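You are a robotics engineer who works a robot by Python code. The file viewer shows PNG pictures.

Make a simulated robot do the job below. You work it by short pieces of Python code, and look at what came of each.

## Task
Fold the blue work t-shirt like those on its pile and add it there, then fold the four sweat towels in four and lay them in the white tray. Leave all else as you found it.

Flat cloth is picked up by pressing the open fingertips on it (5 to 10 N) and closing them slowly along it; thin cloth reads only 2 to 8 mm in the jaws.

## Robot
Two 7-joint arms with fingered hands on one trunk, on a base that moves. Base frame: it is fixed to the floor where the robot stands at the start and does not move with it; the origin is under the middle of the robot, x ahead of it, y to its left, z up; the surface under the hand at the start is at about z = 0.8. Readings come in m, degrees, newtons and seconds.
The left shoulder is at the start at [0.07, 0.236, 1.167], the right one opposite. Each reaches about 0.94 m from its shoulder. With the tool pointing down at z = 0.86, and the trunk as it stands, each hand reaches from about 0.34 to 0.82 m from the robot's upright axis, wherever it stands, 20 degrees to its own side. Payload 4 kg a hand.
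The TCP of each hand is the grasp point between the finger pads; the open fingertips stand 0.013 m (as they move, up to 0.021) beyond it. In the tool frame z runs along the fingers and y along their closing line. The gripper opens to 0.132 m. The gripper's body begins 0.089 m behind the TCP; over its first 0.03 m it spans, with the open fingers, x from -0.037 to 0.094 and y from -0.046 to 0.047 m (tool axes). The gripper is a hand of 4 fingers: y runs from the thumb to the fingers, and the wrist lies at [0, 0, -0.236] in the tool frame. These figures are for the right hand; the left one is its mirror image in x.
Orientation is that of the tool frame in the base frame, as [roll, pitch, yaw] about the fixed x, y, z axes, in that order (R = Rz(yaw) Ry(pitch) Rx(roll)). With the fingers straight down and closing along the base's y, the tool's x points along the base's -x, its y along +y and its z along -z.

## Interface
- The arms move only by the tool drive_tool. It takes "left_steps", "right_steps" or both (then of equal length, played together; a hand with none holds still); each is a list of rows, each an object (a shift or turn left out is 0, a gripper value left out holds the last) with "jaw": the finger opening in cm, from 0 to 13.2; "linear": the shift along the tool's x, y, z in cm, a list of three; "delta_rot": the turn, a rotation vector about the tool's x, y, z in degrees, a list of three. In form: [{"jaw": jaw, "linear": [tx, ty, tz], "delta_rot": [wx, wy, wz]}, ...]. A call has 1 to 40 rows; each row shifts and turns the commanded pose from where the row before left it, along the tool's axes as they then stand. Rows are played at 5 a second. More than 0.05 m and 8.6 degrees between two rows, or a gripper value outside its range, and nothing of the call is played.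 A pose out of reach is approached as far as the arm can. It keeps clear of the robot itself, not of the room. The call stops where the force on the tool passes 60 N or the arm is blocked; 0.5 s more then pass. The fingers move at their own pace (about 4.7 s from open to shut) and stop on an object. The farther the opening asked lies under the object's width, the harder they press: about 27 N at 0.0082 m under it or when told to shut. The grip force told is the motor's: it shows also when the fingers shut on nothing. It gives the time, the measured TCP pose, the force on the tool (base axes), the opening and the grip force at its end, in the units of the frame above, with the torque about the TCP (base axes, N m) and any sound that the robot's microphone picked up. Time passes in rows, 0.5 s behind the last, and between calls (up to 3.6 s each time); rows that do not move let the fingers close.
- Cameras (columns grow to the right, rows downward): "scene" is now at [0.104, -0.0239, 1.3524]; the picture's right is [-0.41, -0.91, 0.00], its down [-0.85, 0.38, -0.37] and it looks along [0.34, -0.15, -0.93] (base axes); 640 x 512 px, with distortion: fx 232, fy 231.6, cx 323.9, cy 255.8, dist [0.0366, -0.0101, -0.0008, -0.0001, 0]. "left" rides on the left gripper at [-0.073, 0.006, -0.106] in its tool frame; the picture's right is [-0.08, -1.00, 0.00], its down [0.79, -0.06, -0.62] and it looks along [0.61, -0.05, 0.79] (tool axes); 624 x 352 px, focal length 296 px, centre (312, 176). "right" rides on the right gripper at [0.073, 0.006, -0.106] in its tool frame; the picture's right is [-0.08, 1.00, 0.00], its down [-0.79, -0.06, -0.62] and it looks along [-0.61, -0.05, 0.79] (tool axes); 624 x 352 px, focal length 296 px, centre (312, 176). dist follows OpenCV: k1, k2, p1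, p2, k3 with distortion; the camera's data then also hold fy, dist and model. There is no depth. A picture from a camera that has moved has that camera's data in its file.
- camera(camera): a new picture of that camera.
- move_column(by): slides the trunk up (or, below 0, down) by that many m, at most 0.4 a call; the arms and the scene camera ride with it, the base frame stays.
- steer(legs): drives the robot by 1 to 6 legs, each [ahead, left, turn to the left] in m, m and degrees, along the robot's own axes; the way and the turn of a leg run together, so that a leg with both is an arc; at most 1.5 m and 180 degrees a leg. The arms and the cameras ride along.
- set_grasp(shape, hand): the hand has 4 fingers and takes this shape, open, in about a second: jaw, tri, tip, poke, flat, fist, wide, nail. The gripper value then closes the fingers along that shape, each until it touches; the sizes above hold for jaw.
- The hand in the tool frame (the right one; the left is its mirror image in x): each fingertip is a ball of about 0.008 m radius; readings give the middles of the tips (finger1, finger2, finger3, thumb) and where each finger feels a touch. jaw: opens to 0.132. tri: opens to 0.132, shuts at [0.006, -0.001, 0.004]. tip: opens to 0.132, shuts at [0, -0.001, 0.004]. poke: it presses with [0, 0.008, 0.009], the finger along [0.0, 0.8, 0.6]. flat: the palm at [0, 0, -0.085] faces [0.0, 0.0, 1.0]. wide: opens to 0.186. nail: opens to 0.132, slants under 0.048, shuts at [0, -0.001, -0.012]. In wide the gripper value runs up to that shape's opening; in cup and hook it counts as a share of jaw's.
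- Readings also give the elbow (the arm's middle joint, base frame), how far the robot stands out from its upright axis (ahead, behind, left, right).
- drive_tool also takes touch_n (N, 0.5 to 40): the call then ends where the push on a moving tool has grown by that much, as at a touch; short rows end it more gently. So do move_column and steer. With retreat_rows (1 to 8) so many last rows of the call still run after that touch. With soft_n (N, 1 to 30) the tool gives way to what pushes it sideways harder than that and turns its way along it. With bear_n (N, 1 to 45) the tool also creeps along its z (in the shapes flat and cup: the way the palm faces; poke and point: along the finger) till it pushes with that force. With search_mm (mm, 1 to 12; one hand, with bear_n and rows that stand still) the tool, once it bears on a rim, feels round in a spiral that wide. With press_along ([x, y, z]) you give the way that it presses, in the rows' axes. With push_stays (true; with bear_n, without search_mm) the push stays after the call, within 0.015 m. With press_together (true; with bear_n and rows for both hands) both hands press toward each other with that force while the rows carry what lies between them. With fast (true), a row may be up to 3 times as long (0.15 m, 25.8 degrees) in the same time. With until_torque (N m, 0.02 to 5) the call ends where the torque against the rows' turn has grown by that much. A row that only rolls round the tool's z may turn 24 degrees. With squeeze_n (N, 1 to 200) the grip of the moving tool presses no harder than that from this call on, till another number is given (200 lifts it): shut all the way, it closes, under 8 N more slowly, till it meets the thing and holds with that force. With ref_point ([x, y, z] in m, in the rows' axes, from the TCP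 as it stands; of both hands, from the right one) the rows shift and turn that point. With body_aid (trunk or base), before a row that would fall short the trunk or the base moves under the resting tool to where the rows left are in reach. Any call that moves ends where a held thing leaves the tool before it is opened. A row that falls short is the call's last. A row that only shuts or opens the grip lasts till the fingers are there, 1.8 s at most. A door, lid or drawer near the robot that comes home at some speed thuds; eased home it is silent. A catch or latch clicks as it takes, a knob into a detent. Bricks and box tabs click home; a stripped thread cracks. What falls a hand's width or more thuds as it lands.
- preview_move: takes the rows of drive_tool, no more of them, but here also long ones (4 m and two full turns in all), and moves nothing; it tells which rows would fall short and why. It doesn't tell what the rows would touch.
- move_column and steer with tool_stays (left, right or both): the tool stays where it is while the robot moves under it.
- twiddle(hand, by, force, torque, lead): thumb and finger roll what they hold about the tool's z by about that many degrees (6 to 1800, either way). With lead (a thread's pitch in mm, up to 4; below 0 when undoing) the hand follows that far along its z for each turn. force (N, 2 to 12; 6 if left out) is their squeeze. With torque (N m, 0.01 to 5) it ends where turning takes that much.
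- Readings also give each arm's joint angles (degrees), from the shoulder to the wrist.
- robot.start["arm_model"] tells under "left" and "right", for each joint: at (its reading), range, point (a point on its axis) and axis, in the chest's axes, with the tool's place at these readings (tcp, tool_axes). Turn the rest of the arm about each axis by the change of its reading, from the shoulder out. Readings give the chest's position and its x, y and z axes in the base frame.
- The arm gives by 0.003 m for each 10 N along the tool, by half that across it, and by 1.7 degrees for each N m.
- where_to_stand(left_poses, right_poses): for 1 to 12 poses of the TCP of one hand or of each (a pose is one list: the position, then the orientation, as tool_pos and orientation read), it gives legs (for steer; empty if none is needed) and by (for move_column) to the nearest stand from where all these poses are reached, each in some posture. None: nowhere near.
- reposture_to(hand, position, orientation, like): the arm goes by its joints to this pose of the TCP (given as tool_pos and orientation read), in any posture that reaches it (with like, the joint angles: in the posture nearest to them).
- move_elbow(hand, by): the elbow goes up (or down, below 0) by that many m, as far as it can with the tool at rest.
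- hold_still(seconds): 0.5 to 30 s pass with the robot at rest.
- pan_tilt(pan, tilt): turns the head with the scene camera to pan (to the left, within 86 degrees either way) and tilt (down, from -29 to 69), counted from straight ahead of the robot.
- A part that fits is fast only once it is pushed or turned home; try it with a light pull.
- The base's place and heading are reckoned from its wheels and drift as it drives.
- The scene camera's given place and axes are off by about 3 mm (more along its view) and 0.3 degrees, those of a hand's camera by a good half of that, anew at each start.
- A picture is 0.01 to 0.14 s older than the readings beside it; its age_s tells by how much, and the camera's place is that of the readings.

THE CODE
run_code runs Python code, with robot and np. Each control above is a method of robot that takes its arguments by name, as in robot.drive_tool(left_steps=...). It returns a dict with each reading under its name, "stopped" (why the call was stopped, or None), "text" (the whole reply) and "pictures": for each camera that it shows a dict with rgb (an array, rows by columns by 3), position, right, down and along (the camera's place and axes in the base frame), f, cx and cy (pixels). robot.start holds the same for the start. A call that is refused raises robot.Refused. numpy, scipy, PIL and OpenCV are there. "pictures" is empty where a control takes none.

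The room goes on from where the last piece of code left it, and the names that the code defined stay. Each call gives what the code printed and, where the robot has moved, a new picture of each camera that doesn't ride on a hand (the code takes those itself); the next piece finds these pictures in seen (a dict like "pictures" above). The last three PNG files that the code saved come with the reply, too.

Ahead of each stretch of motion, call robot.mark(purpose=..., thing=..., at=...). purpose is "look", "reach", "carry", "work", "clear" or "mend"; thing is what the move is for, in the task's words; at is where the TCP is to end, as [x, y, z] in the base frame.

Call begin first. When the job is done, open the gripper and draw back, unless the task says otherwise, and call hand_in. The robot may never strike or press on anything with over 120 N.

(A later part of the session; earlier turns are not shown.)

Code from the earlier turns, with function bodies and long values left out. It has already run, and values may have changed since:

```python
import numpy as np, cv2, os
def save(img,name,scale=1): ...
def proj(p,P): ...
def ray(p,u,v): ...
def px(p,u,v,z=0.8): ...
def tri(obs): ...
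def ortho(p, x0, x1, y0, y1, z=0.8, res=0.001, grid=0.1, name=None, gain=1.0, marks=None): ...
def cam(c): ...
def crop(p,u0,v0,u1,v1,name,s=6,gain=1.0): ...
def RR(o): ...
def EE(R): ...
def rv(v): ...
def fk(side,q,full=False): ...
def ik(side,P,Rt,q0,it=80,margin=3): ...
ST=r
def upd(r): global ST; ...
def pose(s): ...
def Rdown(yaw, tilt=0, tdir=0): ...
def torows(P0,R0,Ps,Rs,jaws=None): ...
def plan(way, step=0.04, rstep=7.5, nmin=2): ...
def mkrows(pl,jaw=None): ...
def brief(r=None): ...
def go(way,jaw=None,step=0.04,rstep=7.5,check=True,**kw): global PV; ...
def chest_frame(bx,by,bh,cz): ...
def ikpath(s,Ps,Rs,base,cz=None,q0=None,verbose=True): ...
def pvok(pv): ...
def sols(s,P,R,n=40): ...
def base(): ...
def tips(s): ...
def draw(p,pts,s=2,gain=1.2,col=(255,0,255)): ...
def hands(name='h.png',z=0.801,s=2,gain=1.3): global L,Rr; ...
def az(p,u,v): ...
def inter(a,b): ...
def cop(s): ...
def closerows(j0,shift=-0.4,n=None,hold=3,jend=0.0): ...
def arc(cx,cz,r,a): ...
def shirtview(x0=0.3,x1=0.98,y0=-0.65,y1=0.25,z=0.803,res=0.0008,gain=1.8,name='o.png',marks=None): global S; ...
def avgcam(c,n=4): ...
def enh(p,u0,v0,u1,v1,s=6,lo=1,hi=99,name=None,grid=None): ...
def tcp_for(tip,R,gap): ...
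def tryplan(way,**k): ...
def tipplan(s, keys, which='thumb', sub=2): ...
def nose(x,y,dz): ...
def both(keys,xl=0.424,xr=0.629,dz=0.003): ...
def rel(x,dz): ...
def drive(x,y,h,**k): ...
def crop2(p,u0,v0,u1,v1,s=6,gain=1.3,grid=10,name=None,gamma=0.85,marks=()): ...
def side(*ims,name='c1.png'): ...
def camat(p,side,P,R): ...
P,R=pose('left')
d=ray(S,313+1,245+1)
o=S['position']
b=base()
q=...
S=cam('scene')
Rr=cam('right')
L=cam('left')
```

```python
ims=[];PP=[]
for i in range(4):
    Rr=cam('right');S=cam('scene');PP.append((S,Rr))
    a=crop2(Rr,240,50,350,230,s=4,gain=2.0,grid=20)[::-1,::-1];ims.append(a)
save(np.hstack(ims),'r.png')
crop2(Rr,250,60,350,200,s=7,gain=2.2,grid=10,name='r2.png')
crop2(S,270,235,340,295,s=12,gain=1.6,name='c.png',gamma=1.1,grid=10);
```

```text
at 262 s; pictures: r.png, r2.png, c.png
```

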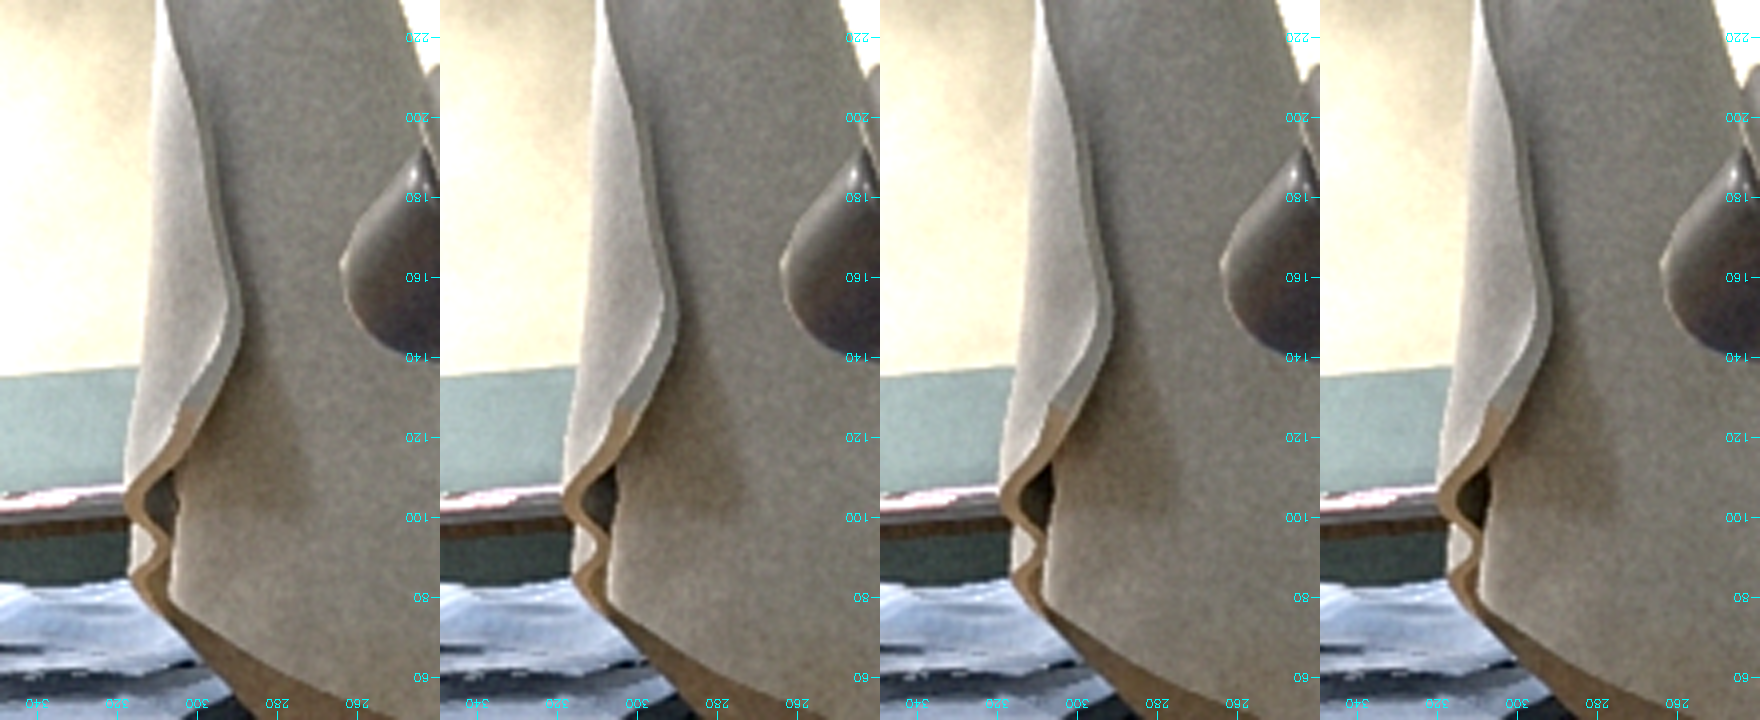

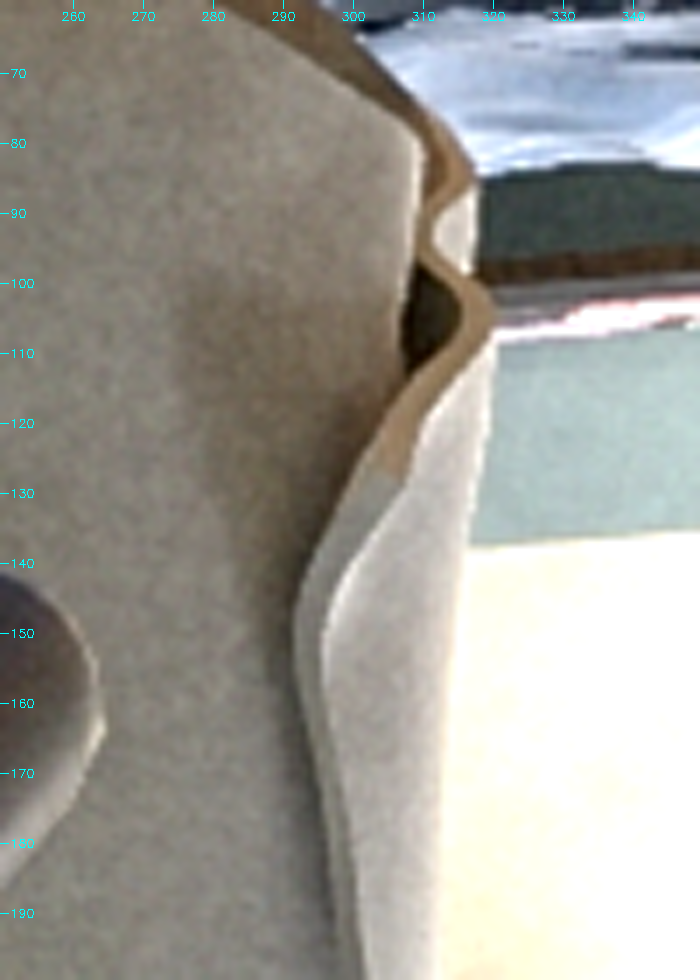

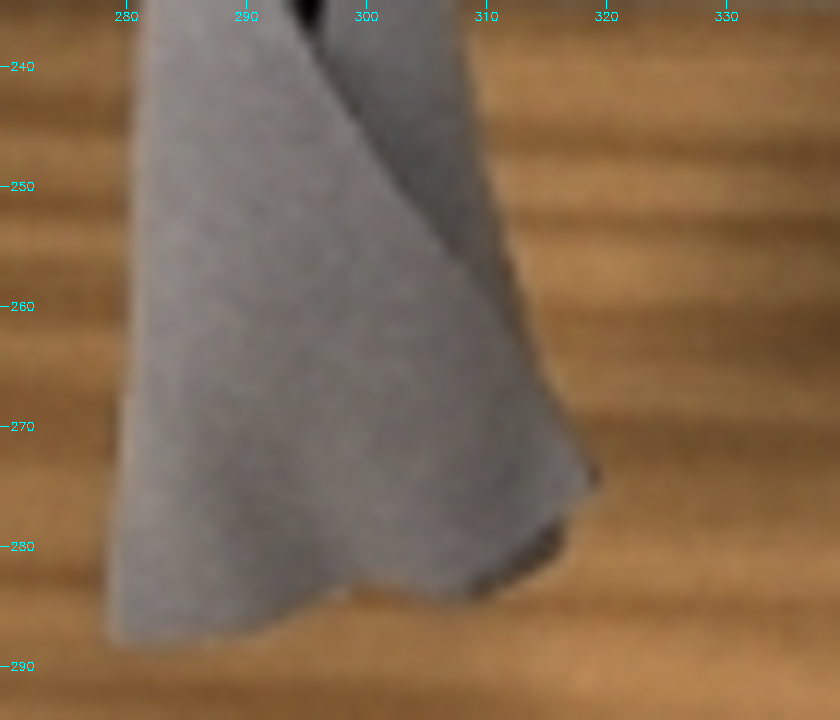

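```python
for a,b_ in [((319.5,275),(305,128)),((307,284.5),(319,104)),((279,288),(317,86)),((298,283),(311,93)),((314,266),(294,150)),((308,257),(298,190))]:
    print(tri([(S,*a),(Rr,*b_)]))
print(Rr['position'],pose('right'))
for u,v in [(316,279),(312,283)]:
    for z in (0.96,0.98,1.0): print(u,v,px(S,u,v,z),proj(Rr,px(S,u,v,z)))
print(tips('right'),proj(S,tips('right')))
```

```text
(array([ 0.59266984, -0.31100094,  1.00795716]), [array([ 0. , -0.2]), array([ 0.6, -0.5])])
(array([ 0.57781826, -0.27480872,  0.98587632]), [array([-0. , -1.1]), array([ 2.8, -2.1])])
(array([ 0.580251  , -0.1903986 ,  0.95997108]), [array([-0. , -0.7]), array([ 1.4, -1. ])])
(array([ 0.58739869, -0.24736908,  0.97389937]), [array([ 0. , -0.3]), array([ 0.7, -0.5])])
(array([ 0.60674669, -0.29550152,  1.02811703]), [array([-0.1,  0.6]), array([-1.5,  1.3])])
(array([ 0.60756079, -0.2806421 ,  1.06818628]), [array([-0.1,  0.7]), array([-1.6,  1.4])])
[ 0.5794 -0.5586  1.0058] (array([ 0.5846, -0.4297,  1.0202]), array([[ 2.46620117e-03, -9.99992830e-01, -2.87347289e-03],
       [-4.71005425e-01, -3.69637592e-03,  8.82122569e-01],
       [-8.82126866e-01, -8.22070397e-04, -4.71011164e-01]]))
316 279 [ 0.6088434  -0.29944688  0.96      ] [282.98938598  70.88682081]
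316 279 [ 0.59621984 -0.30021878  0.98      ] [299.71914025  94.23877748]
316 279 [ 0.58359629 -0.30099068  1.        ] [316.16832675 117.1991082 ]
312 283 [ 0.59472994 -0.28769078  0.96      ] [300.71057731  71.99080049]
312 283 [ 0.58257692 -0.28885462  0.98      ] [316.05573364  94.351318  ]
312 283 [ 0.57042389 -0.29001845  1.        ] [331.19621616 116.41359077]
[[ 0.55444302 -0.43628723  0.99721946]
 [ 0.55488457 -0.42492299  1.01722618]
 [ 0.55353008 -0.41471814  1.03762021]
 [ 0.61668947 -0.42644682  1.01866606]] [[364.70877215 288.36187794]
 [361.4966213  284.49359589]
 [358.647739   280.93564761]
 [359.86396207 265.58905075]]
at 262 s; pictures: none, as the robot has not moved
```

```python
Rg=Rdown(168,62,78)
robot.mark(purpose='reach',thing='grey sweat towel second corner',at=[0.57,-0.285,1.005])
rows=tipplan('right',[([0.611,-0.375,1.009],4.2,Rdown(173,62,83)),([0.606,-0.335,1.004],4.0,Rg),([0.604,-0.308,1.003],4.0,Rg)],'thumb',sub=2)
print(pvok(robot.preview_move(right_steps=rows)))
upd(robot.drive_tool(right_steps=rows))
S=cam('scene');Rr=cam('right');print(tips('right'))
crop2(S,270,235,360,305,s=11,gain=1.6,name='c.png',gamma=1.1,grid=10)
save(draw(Rr,[],2,1.6),'r.png')
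```

```text
True
[[ 0.54638901 -0.30514526  0.98198471]
 [ 0.54833359 -0.29526526  1.00211687]
 [ 0.55046012 -0.28357142  1.02139645]
 [ 0.60426504 -0.30868776  1.00271599]]
at 264 s; pictures: scene, c.png, r.png
```

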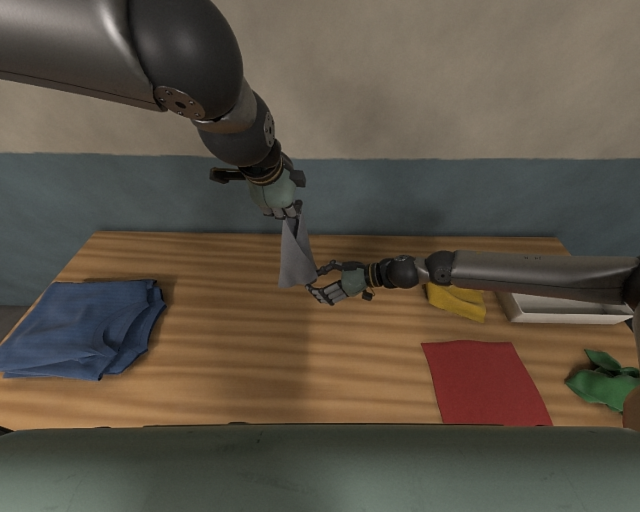

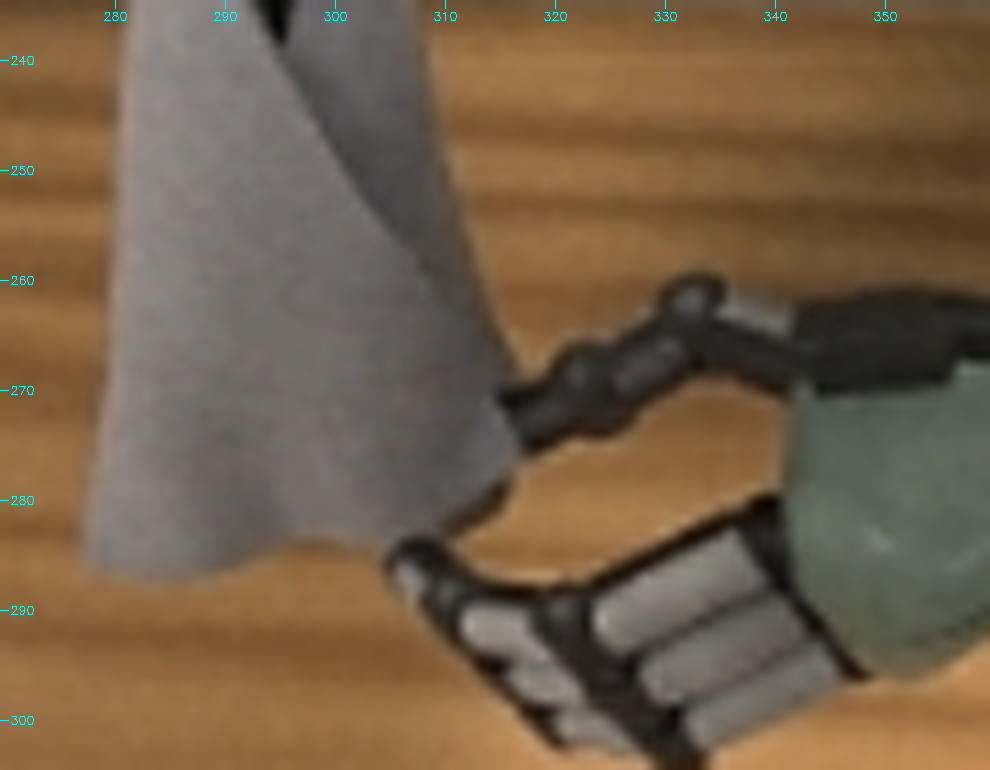

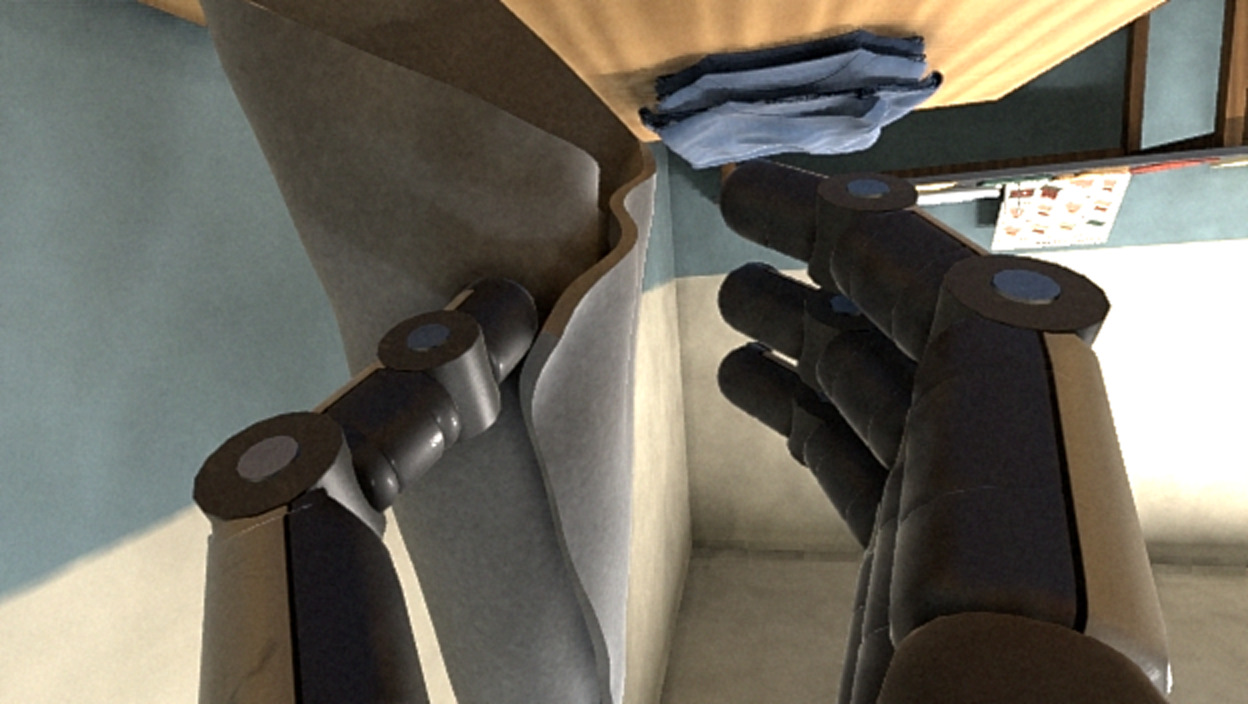

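```python
print(tri([(S,316.7+1.4,275.5),(Rr,274,167)]))
rows=tipplan('right',[([0.592,-0.305,1.003],3.6,Rg),([0.580,-0.294,1.004],3.0,Rg),([0.572,-0.278,1.005],2.5,Rg)],'thumb',sub=2)
upd(robot.drive_tool(right_steps=rows))
S=cam('scene');Rr=cam('right');print(tips('right'))
crop2(S,270,235,360,305,s=11,gain=1.6,name='c.png',gamma=1.1,grid=10)
save(draw(Rr,[],2,1.6),'r.png')
```

```text
(array([ 0.59137803, -0.30706299,  1.00740748]), [array([ 0.1, -0.2]), array([ 0.9, -0.7])])
[[ 0.527434   -0.2777422   0.98536573]
 [ 0.52893268 -0.26770552  1.00568884]
 [ 0.53056368 -0.25705365  1.0261304 ]
 [ 0.57010385 -0.2783871   1.00673224]]
at 267 s; pictures: scene, c.png, r.png
```

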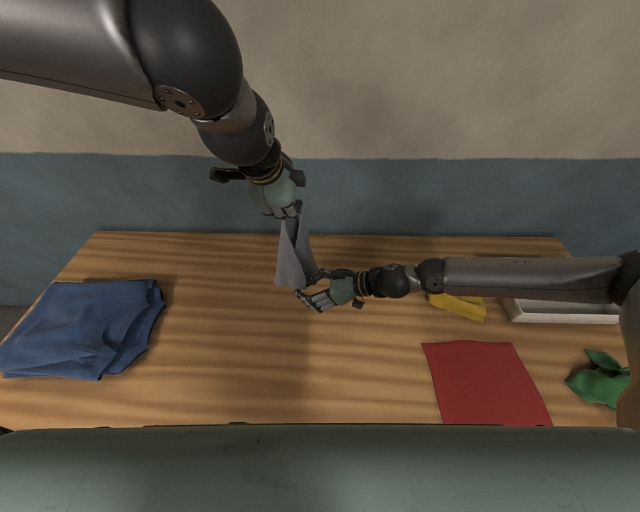

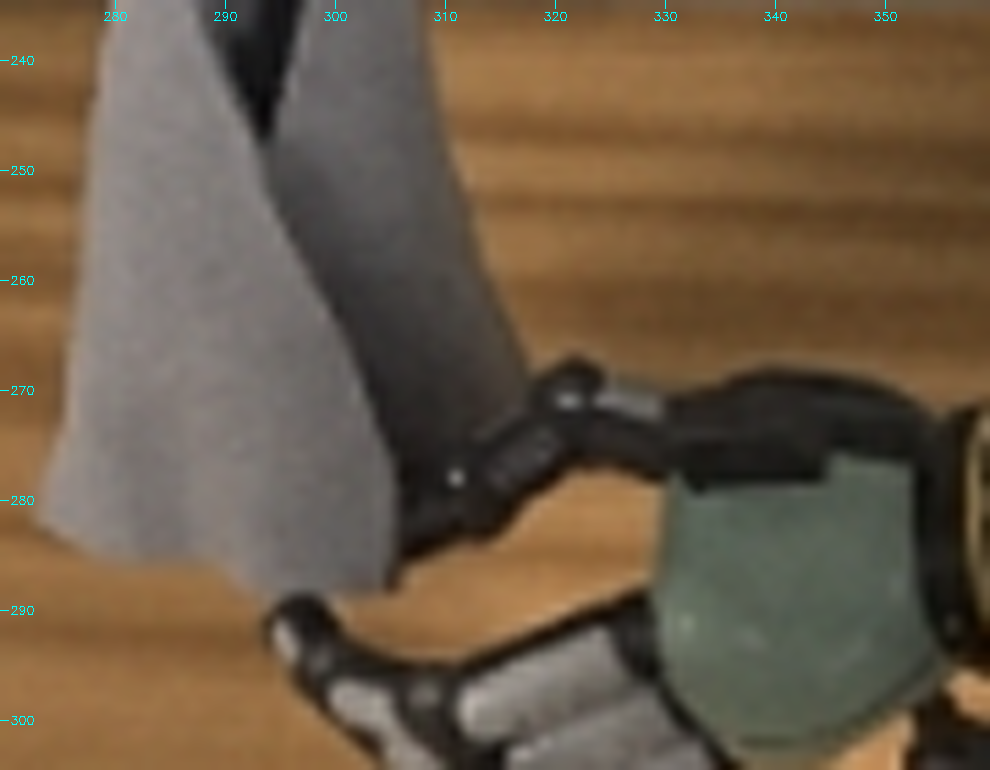

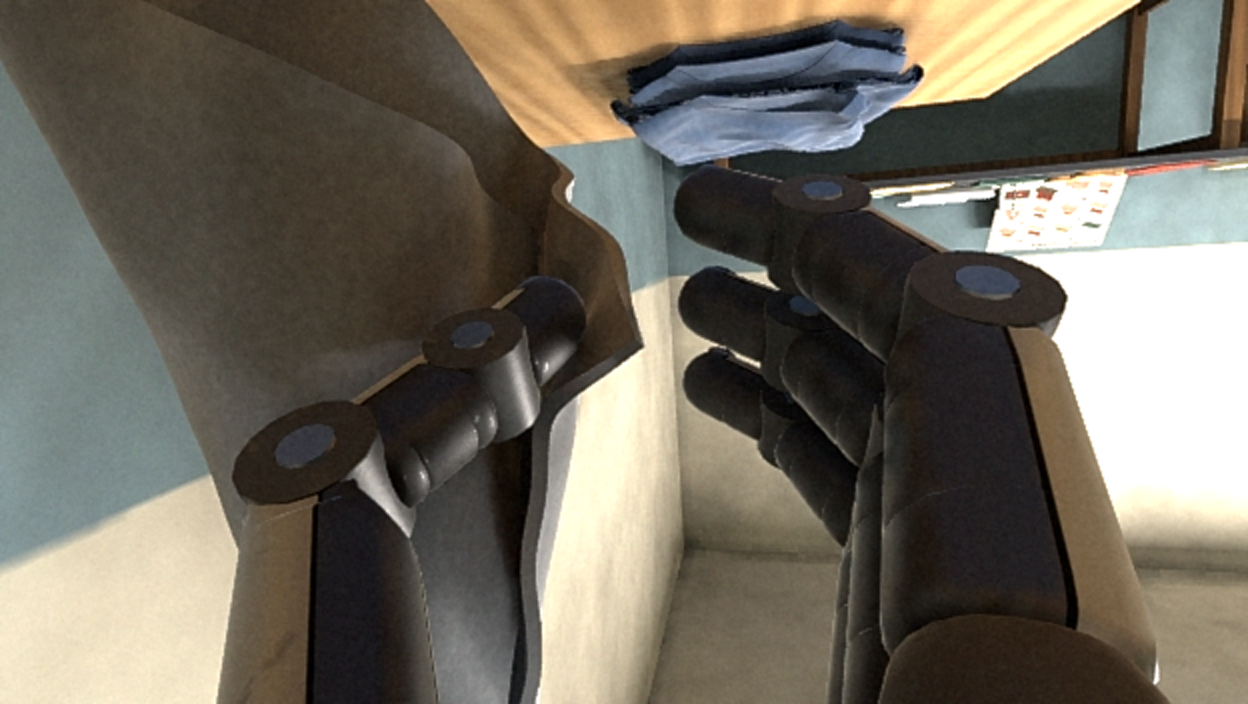

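```python
for a,b_ in [((305,288),(320,174)),((294,289),(311,125)),((288,286),(279,100)),((273,282),(285,89)),((305,277),(274,215))]:
    print(tri([(S,a[0]+1.4,a[1]),(Rr,*b_)]))
print(proj(S,tips('right')))
```

```text
(array([ 0.54550835, -0.27606668,  1.01512222]), [array([ 0., -0.]), array([ 0., -0.])])
(array([ 0.55570995, -0.24389896,  0.99353192]), [array([ 0.1, -0.2]), array([ 1.1, -0.7])])
(array([ 0.57797922, -0.22388564,  0.97630475]), [array([ 0.3, -0.9]), array([ 3.9, -2.4])])
(array([ 0.59361315, -0.17563982,  0.96596552]), [array([-0.1,  0.4]), array([-1.2,  0.8])])
(array([ 0.56863914, -0.27627701,  1.03397052]), [array([ 0.1, -0.1]), array([ 0.4, -0.3])])
[[307.38207196 299.25879021]
 [303.22202922 295.20999546]
 [298.61702682 290.89489921]
 [307.82097075 281.7948132 ]]
at 267 s; pictures: none, as the robot has not moved
```

```python
Rg2=Rdown(162,62,72)
rows=tipplan('right',[([0.581,-0.268,1.009],2.5,Rdown(165,62,75)),([0.584,-0.254,1.012],2.0,Rg2)],'thumb',sub=2)
upd(robot.drive_tool(right_steps=rows))
S=cam('scene');Rr=cam('right');print(tips('right'))
crop2(S,260,235,350,305,s=11,gain=1.6,name='c.png',gamma=1.1,grid=10)
save(draw(Rr,[],2,1.6),'r.png')
```

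```text
[[ 0.54527423 -0.2520033   0.99119243]
 [ 0.54774269 -0.24038945  1.0120959 ]
 [ 0.55236253 -0.23188857  1.03184133]
 [ 0.58283493 -0.25474247  1.01274076]]
at 269 s; pictures: scene, c.png, r.png
```

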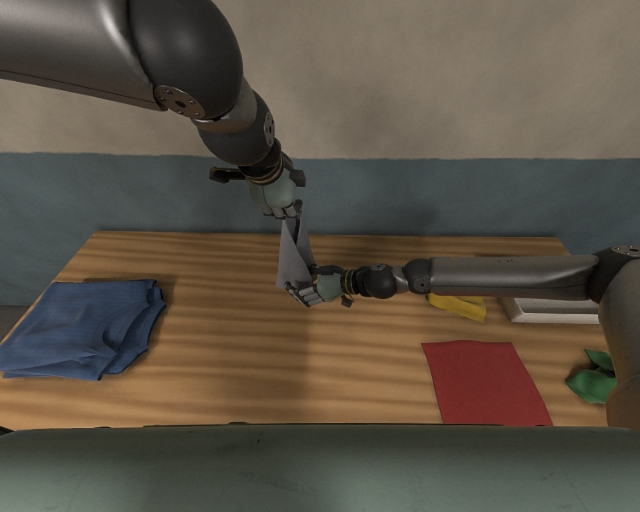

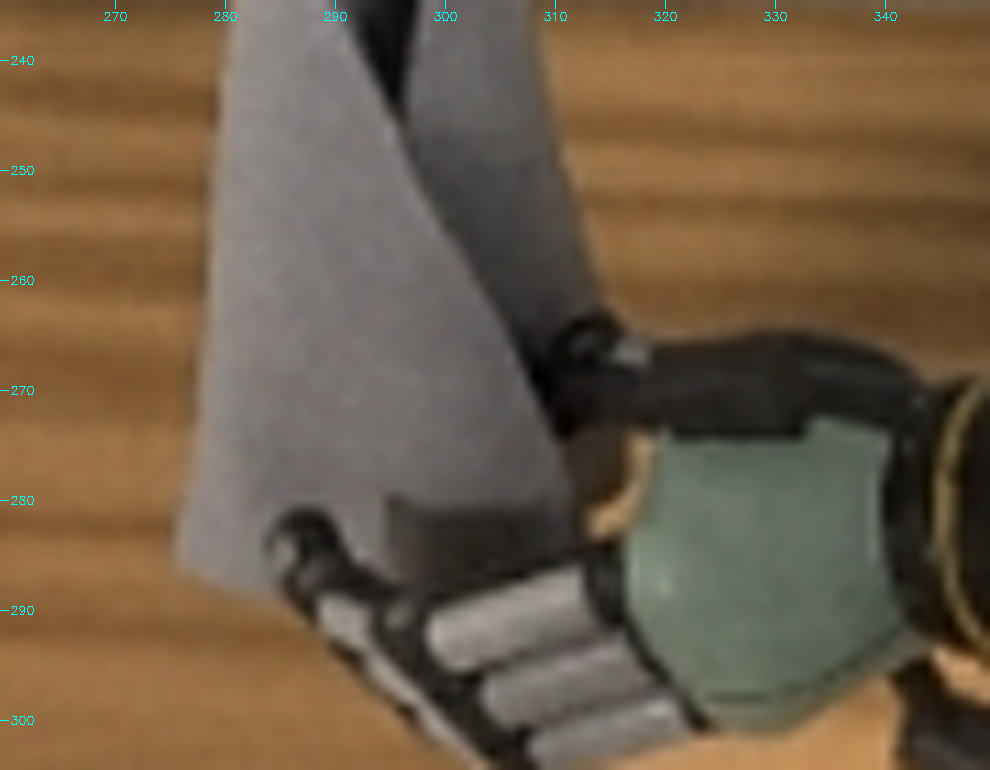

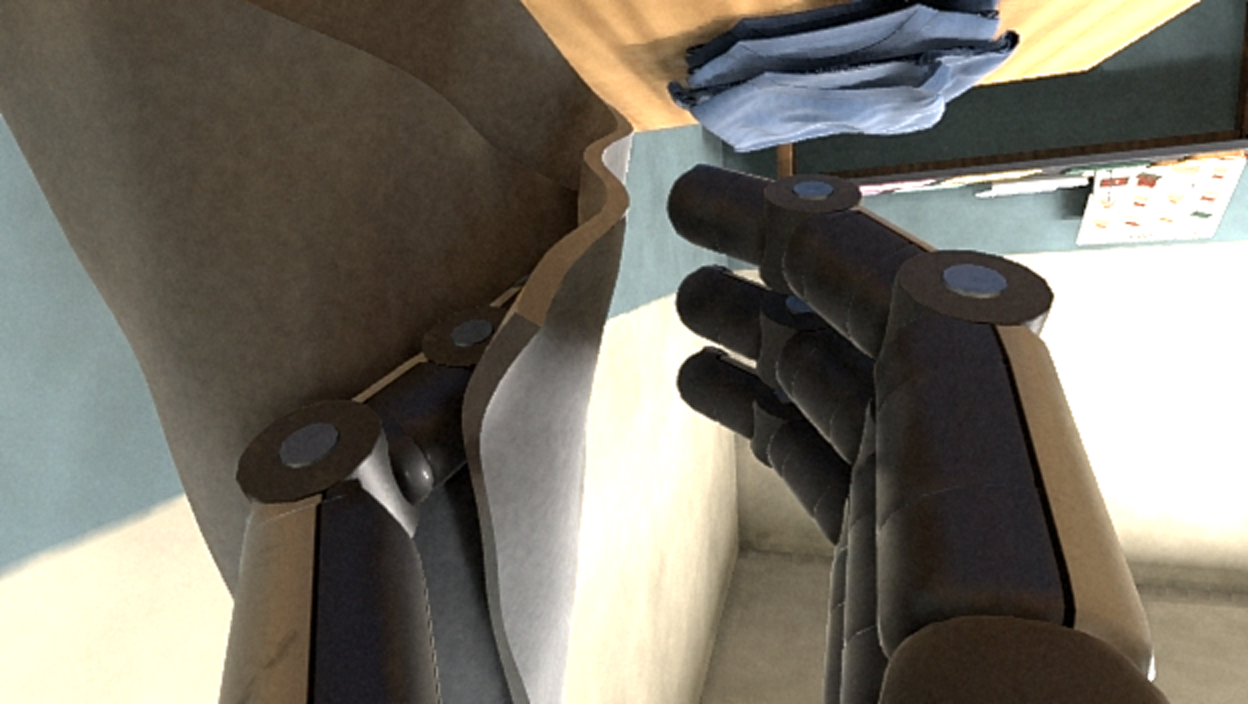

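```python
print(tri([(S,312.5+1.4,285),(Rr,264,159)]))
rows=tipplan('right',[([0.582,-0.259,1.012],1.0,Rg2),([0.580,-0.262,1.012],0.0,Rg2)],'thumb',sub=2)+[{'jaw':0.0}]*4
upd(robot.drive_tool(right_steps=rows,squeeze_n=10))
S=cam('scene');Rr=cam('right');print(tips('right'));brief()
crop2(S,260,235,350,305,s=11,gain=1.6,name='c.png',gamma=1.1,grid=10)
save(draw(Rr,[],2,1.6),'r.png')
```

```text
(array([ 0.56105286, -0.29634962,  1.00735114]), [array([ 0.3, -0.5]), array([ 4.8, -2.8])])
[[ 0.56919951 -0.27053804  0.99207903]
 [ 0.56243155 -0.25367149  1.01025165]
 [ 0.57536142 -0.24971033  1.03240629]
 [ 0.58004969 -0.26062367  1.01112815]]
t 271.8 stopped: None base [0.106, -0.3232, -0.1] chest z 1.3558
  left [0.62, -0.2509, 1.2398] [-147.9, -0.1, -98.0] F [0.0, -0.1, -0.4] gap 0.0 grip 12.3 q [134.4, 26.9, -108.3, 126.1, -69.1, 1.1, 1.1]
  right [0.569, -0.262, 1.0136] [-180.0, 62.2, -107.8] F [0.4, 0.6, 0.7] gap 0.0 grip 9.7 q [69.5, 45.5, -104.8, 118.4, -6.2, -10.1, -24.7]
  * left_mean force [0.01, -0.04, -0.35]
  * right_mean force [0.29, 0.61, 0.76]
  * right joints allow a turn about the tool's z of [210.0, -160.0]
  * stops so far 1
at 272 s; pictures: scene, c.png, r.png
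```

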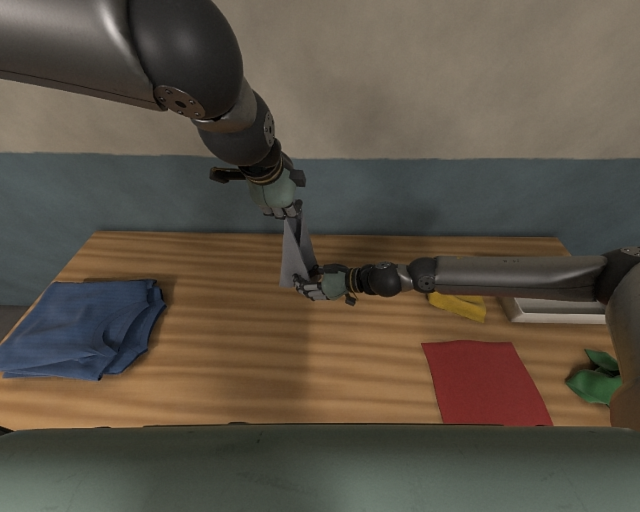

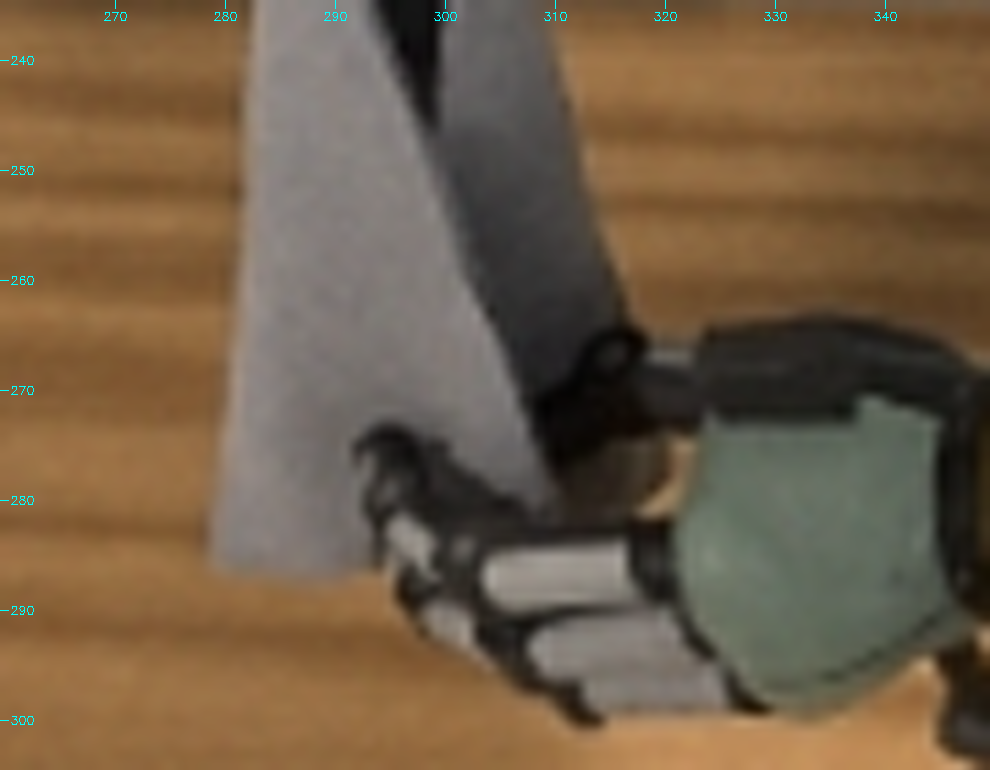

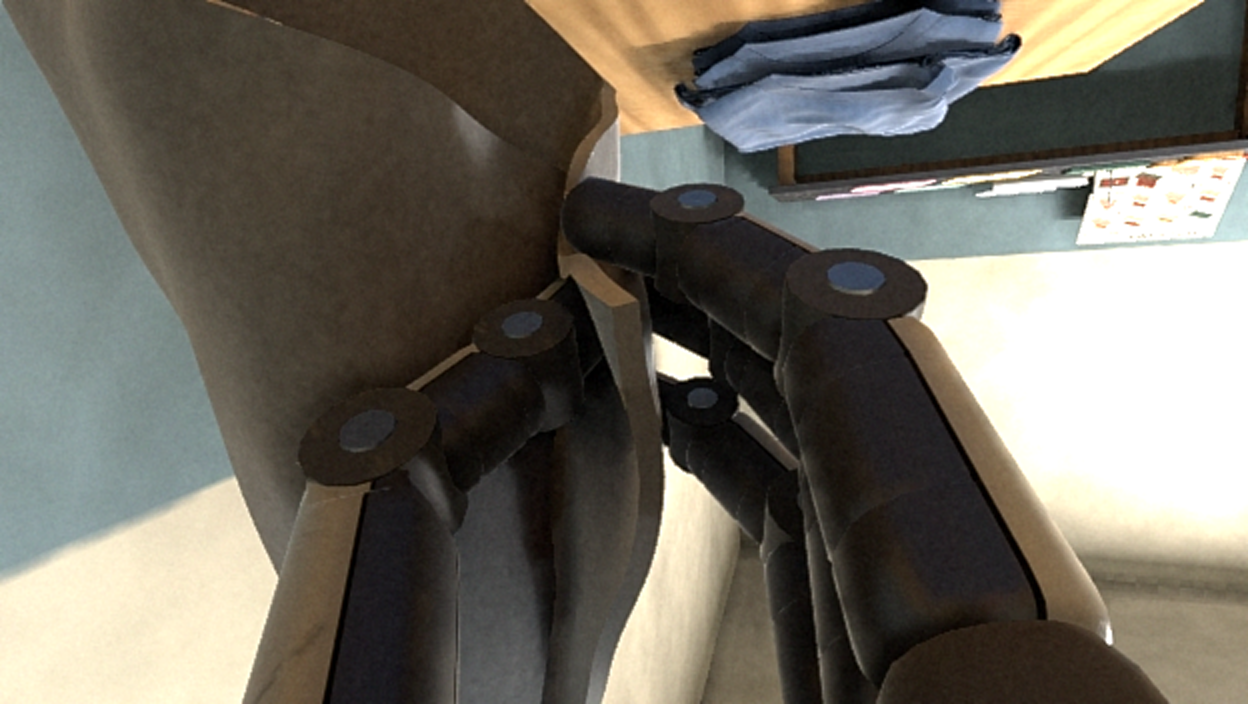

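```python
way={'left':[([0.62,-0.235,1.225],Rdown(215,22,-20)),([0.615,-0.205,1.19],Rdown(275,20,290)),([0.61,-0.17,1.15],Rdown(338,25,250))],
     'right':[([0.52,-0.29,1.04],Rdown(162,55,72)),([0.51,-0.35,1.09],Rdown(160,35,70)),([0.53,-0.385,1.15],Rdown(160,12,70))]}
tryplan(way)
pl=plan(way);print(np.round(np.linalg.norm(pl['left'][0]-pl['right'][0],axis=1),3))
b=base();ql,_=ikpath('left',pl['left'][0],pl['left'][1],b,verbose=False);qr,_=ikpath('right',pl['right'][0],pl['right'][1],b,verbose=False);print(np.round(ql),np.round(qr))
print({k:(v if k!='joints' else [j['range'] for j in v]) for k,v in robot.start['arm_model']['left'].items()} if isinstance(robot.start['arm_model']['left'],dict) else '')
for hd in (340,160):
  d=np.array([np.cos(np.radians(hd)),np.sin(np.radians(hd)),0])
  ikpath('left',[np.array([0.61,-0.17,0.95])+0.07*d,np.array([0.61,-0.17,0.835])-0.07*d],[Rdown(338,20,250),Rdown(338,38,hd+(-25 if hd==340 else 25))],b,q0=ql)
  ikpath('right',[np.array([0.53,-0.385,0.95])+0.07*d,np.array([0.53,-0.385,0.835])-0.07*d],[Rdown(160,12,70),Rdown(160,38,hd+(15 if hd==340 else -15))],b,q0=qr)
```

```text
25 every row is in reach
[0.231 0.229 0.226 0.224 0.222 0.219 0.216 0.213 0.21  0.207 0.205 0.204
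 0.204 0.204 0.205 0.206 0.207 0.208 0.211 0.213 0.216 0.219 0.223 0.227
 0.229]
[ 109.   46. -103.  102.  -72.   33.  129.] [115.  34. -98. 126. -71.  15.  26.]
{'at': [121.09, 1.67, -115.85, 78.58, -72.47, 35.26, -104.67], 'range': [[-66.0, 170.0], [-23.0, 147.0], [-147.0, 147.0], [2.0, 144.0], [-84.0, 84.0], [-115.0, 115.0], [-172.0, 172.0]], 'point': [[0.068, 0.1631, -0.0005], [0.068, 0.2364, -0.0005], [0.1571, 0.2395, 0.0534], [0.3729, 0.2184, 0.168], [0.5133, -0.0205, 0.1164], [0.5571, -0.0087, 0.0524], [0.5571, -0.0085, -0.0026]], 'axis': [[0.0, -1.0, 0.0007], [-0.5179, 0.0006, 0.8555], [-0.8551, -0.0296, -0.5176], [0.4551, 0.4352, -0.7768], [-0.789, -0.2072, -0.5784], [-0.2565, 0.9665, 0.0036], [-0.0004, -0.0039, 1.0]], 'slides': [False, False, False, False, False, False, False], 'tcp': [0.5572, -0.0078, -0.184], 'tool_axes': [[-1.0, -0.0034, -0.0004], [-0.0034, 1.0, 0.0039], [0.0004, 0.0039, -1.0]]}
left [ 0.676 -0.194  0.95 ] [  91.   31. -112.   80.  -58.   21.  120.] 0.0
left [ 0.544 -0.146  0.835] [  64.   62. -120.  116.   -1.  -24.   91.] 0.0
right [ 0.596 -0.409  0.95 ] [  93.   32. -113.  108.  -57.   -5.    4.] 0.0
right [ 0.464 -0.361  0.835] [  79.  -20. -144.  112.  -81.  -50.   79.] 0.01
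left [ 0.544 -0.146  0.95 ] [  91.   52. -112.  111.  -58.    8.  127.] 0.0
left [ 0.676 -0.194  0.835] [  77.   -6. -144.   29.  -67.   69.  110.] 0.0898
right [ 0.464 -0.361  0.95 ] [  92.   25. -113.  128.  -60.  -18.   28.] 0.0001
right [ 0.596 -0.409  0.835] [  78.   10. -127.   51.  -56.   51.  -23.] 0.0
at 273 s; pictures: scene
```

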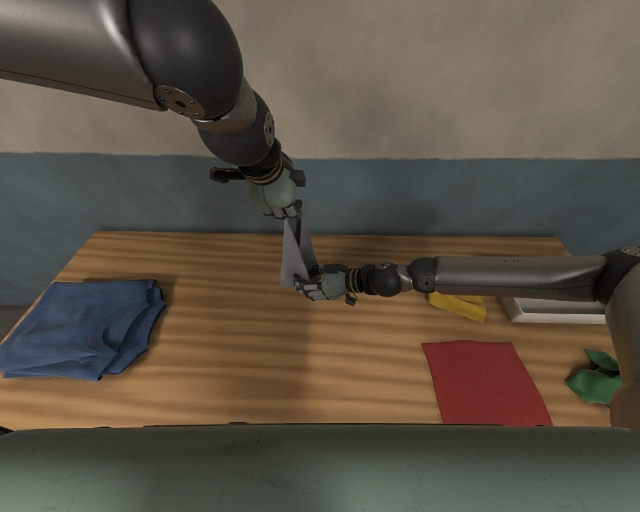

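```python
way={'left':[([0.62,-0.24,1.225],Rdown(220,22,-20)),([0.61,-0.215,1.19],Rdown(288,20,295)),([0.60,-0.195,1.15],Rdown(355,25,268))],
     'right':[([0.525,-0.295,1.04],Rdown(164,55,74)),([0.54,-0.37,1.095],Rdown(172,35,82)),([0.595,-0.425,1.15],Rdown(180,12,90))]}
robot.mark(purpose='work',thing='grey sweat towel (spread)',at=[0.595,-0.425,1.15])
go(way)
brief()
S=cam('scene');hands(z=None)
crop2(S,230,170,420,340,s=5,gain=1.5,name='c.png',gamma=1.1,grid=20);
```

```text
t 279.3 stopped: None base [0.106, -0.3232, -0.1] chest z 1.3559
  left [0.5993, -0.1945, 1.15] [178.5, 24.8, 84.6] F [-0.3, 0.4, 0.1] gap 0.0 grip 3.3 q [107.6, 49.5, -98.4, 112.0, -67.0, 23.5, 154.0]
  right [0.5948, -0.4242, 1.1503] [179.8, 11.6, -90.3] F [-0.2, 0.2, -0.4] gap 0.0 grip 9.9 q [114.7, 35.8, -104.0, 110.8, -71.7, 21.8, -12.1]
  * left joints allow a turn about the tool's z of [340.0, -20.0]
  * right joints allow a turn about the tool's z of [180.0, -170.0]
  * stops so far 1
at 280 s; pictures: scene, h.png, c.png
```

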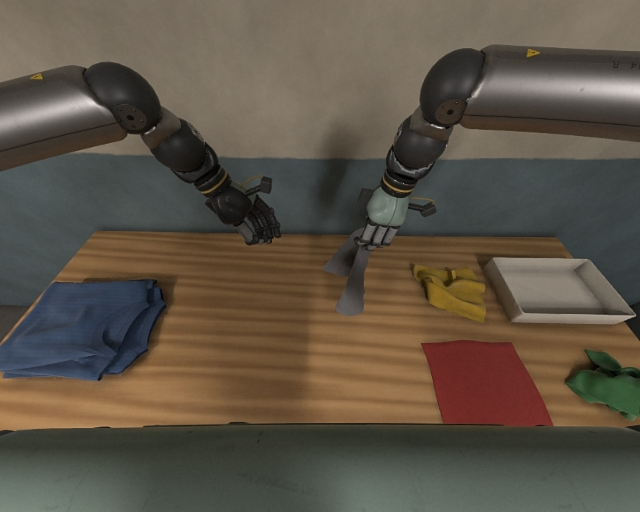

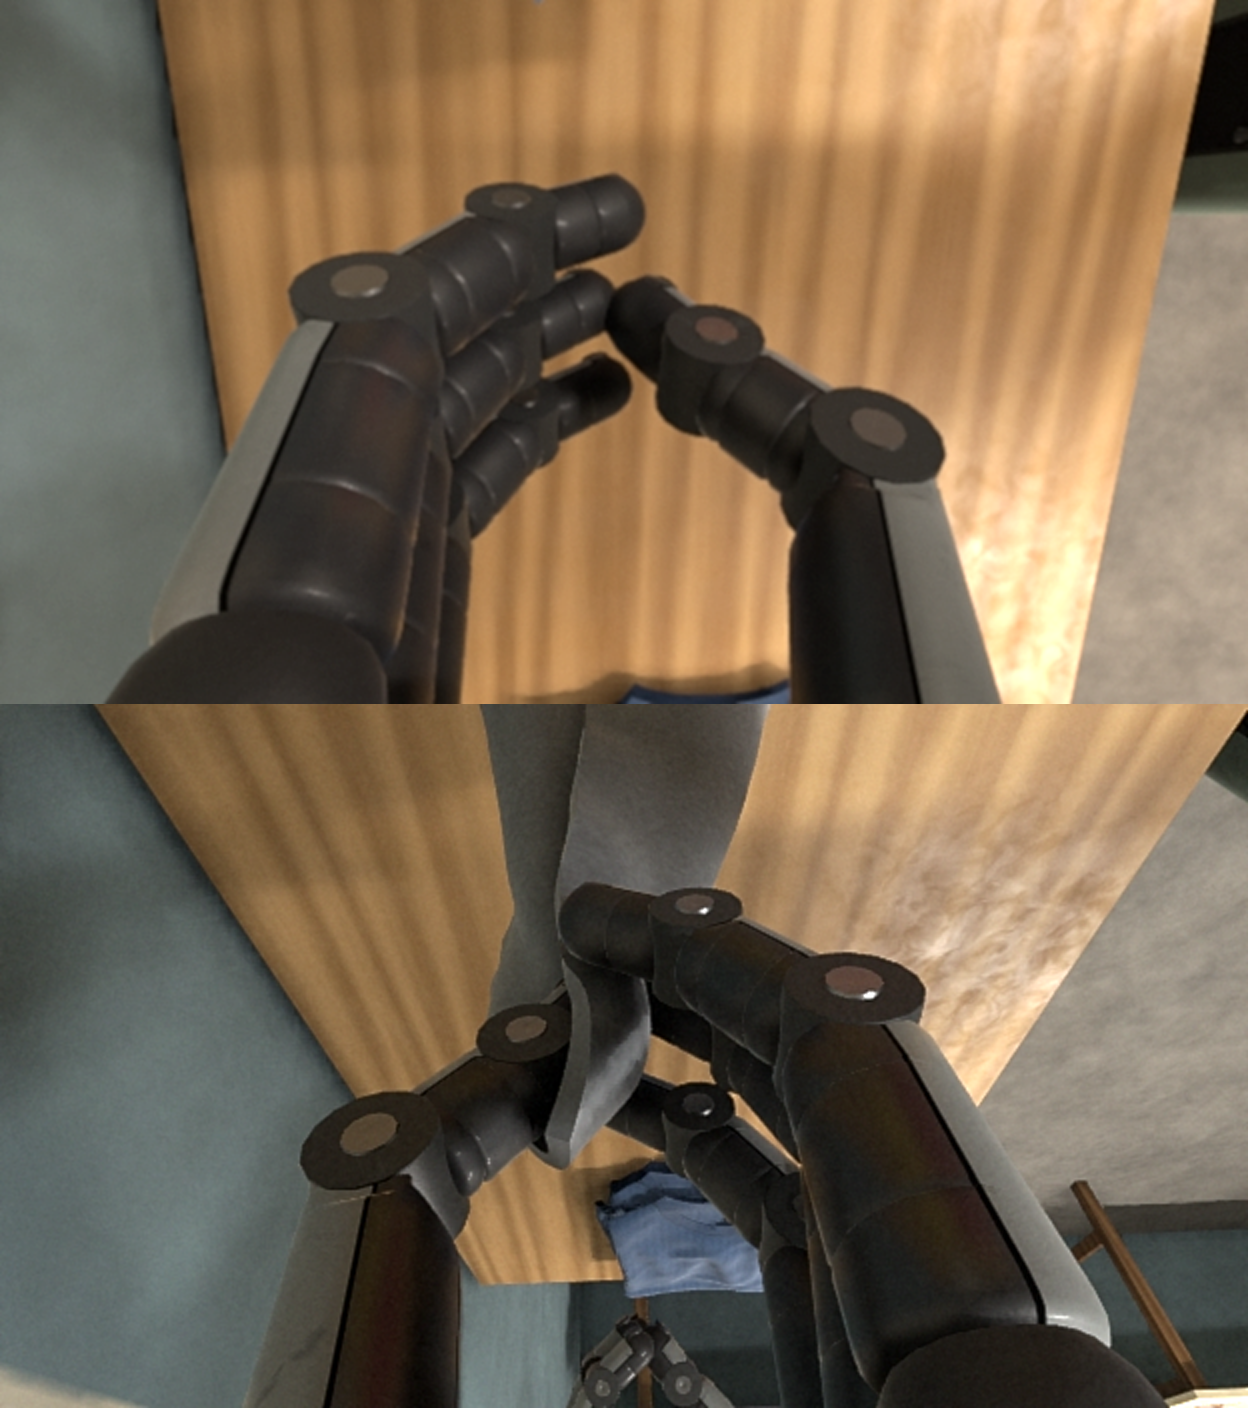

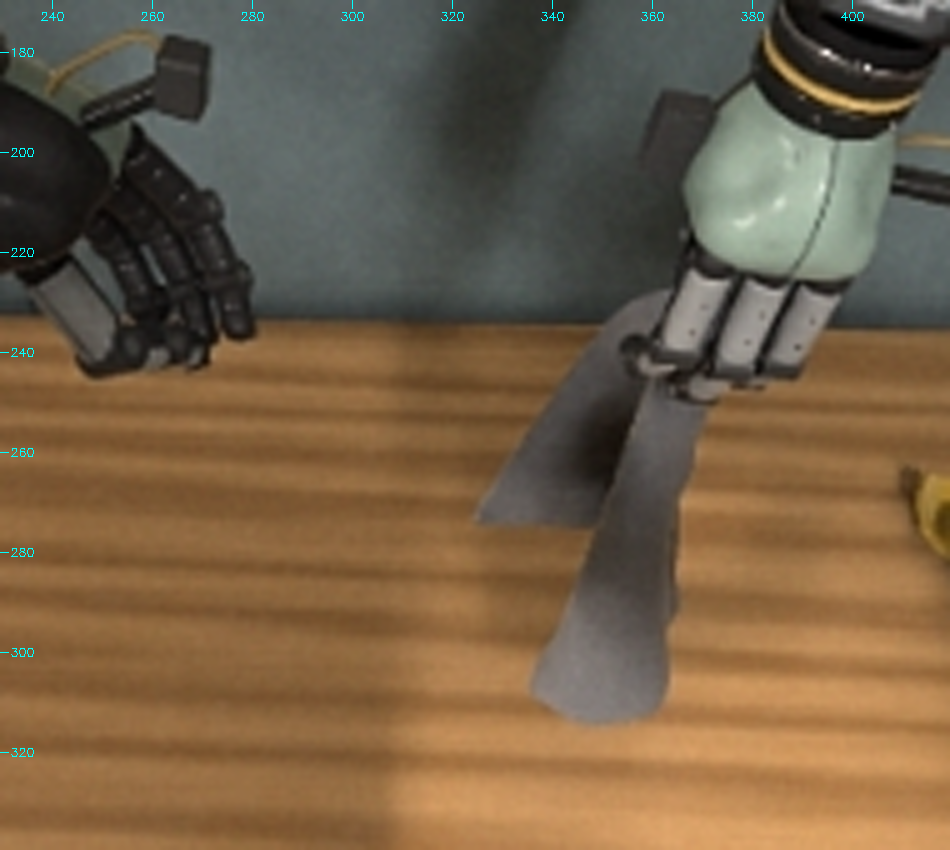

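```python
S=avgcam('scene',3);L=avgcam('left',2);Rr=avgcam('right',2)
crop2(S,310,220,400,325,s=9,gain=1.7,name='c.png',gamma=1.1,grid=10)
P,R=pose('right')
d=ray(S,324.5+1.4,274);o=S['position']
for t in np.arange(0.7,0.92,0.02):
    X=o+t*d;print(np.round(X,3),round(np.linalg.norm(X-P),3),proj(L,X),proj(Rr,X))
save(np.vstack([draw(L,[],2,1.3)[:200],draw(Rr,[],2,1.5)]),'h.png')
```

```text
[ 0.616 -0.329  0.976] 0.2 [289.45301052 -21.37793114] [295.69109275 103.24088616]
[ 0.627 -0.329  0.959] 0.216 [278.99724008 -14.18286313] [285.98704963  94.73955191]
[ 0.639 -0.329  0.943] 0.232 [269.66670188  -7.76211611] [276.92514553  86.80077063]
[ 0.65  -0.33   0.926] 0.249 [261.28902754  -1.99707594] [268.44368399  79.37049248]
[ 0.661 -0.33   0.909] 0.267 [253.72534398   3.20782196] [260.488627    72.40137686]
[ 0.672 -0.33   0.893] 0.285 [246.86251415   7.93043208] [253.01244242  65.8517827 ]
[ 0.683 -0.33   0.876] 0.303 [240.60743929  12.23481972] [245.97315348  59.6849358 ]
[ 0.694 -0.33   0.859] 0.321 [234.88281065  16.17418436] [239.33355028  53.86823801]
[ 0.705 -0.331  0.843] 0.34 [229.6238981   19.79306962] [233.06053173  48.37269075]
[ 0.716 -0.331  0.826] 0.358 [224.77609182  23.12905486] [227.12455371  43.17241158]
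[ 0.727 -0.331  0.809] 0.377 [220.29299889  26.21406507] [221.49916377  38.24422654]
[ 0.738 -0.331  0.793] 0.396 [216.13495384  29.07539576] [216.16060704  33.56732489]
at 282 s; pictures: c.png, h.png
```

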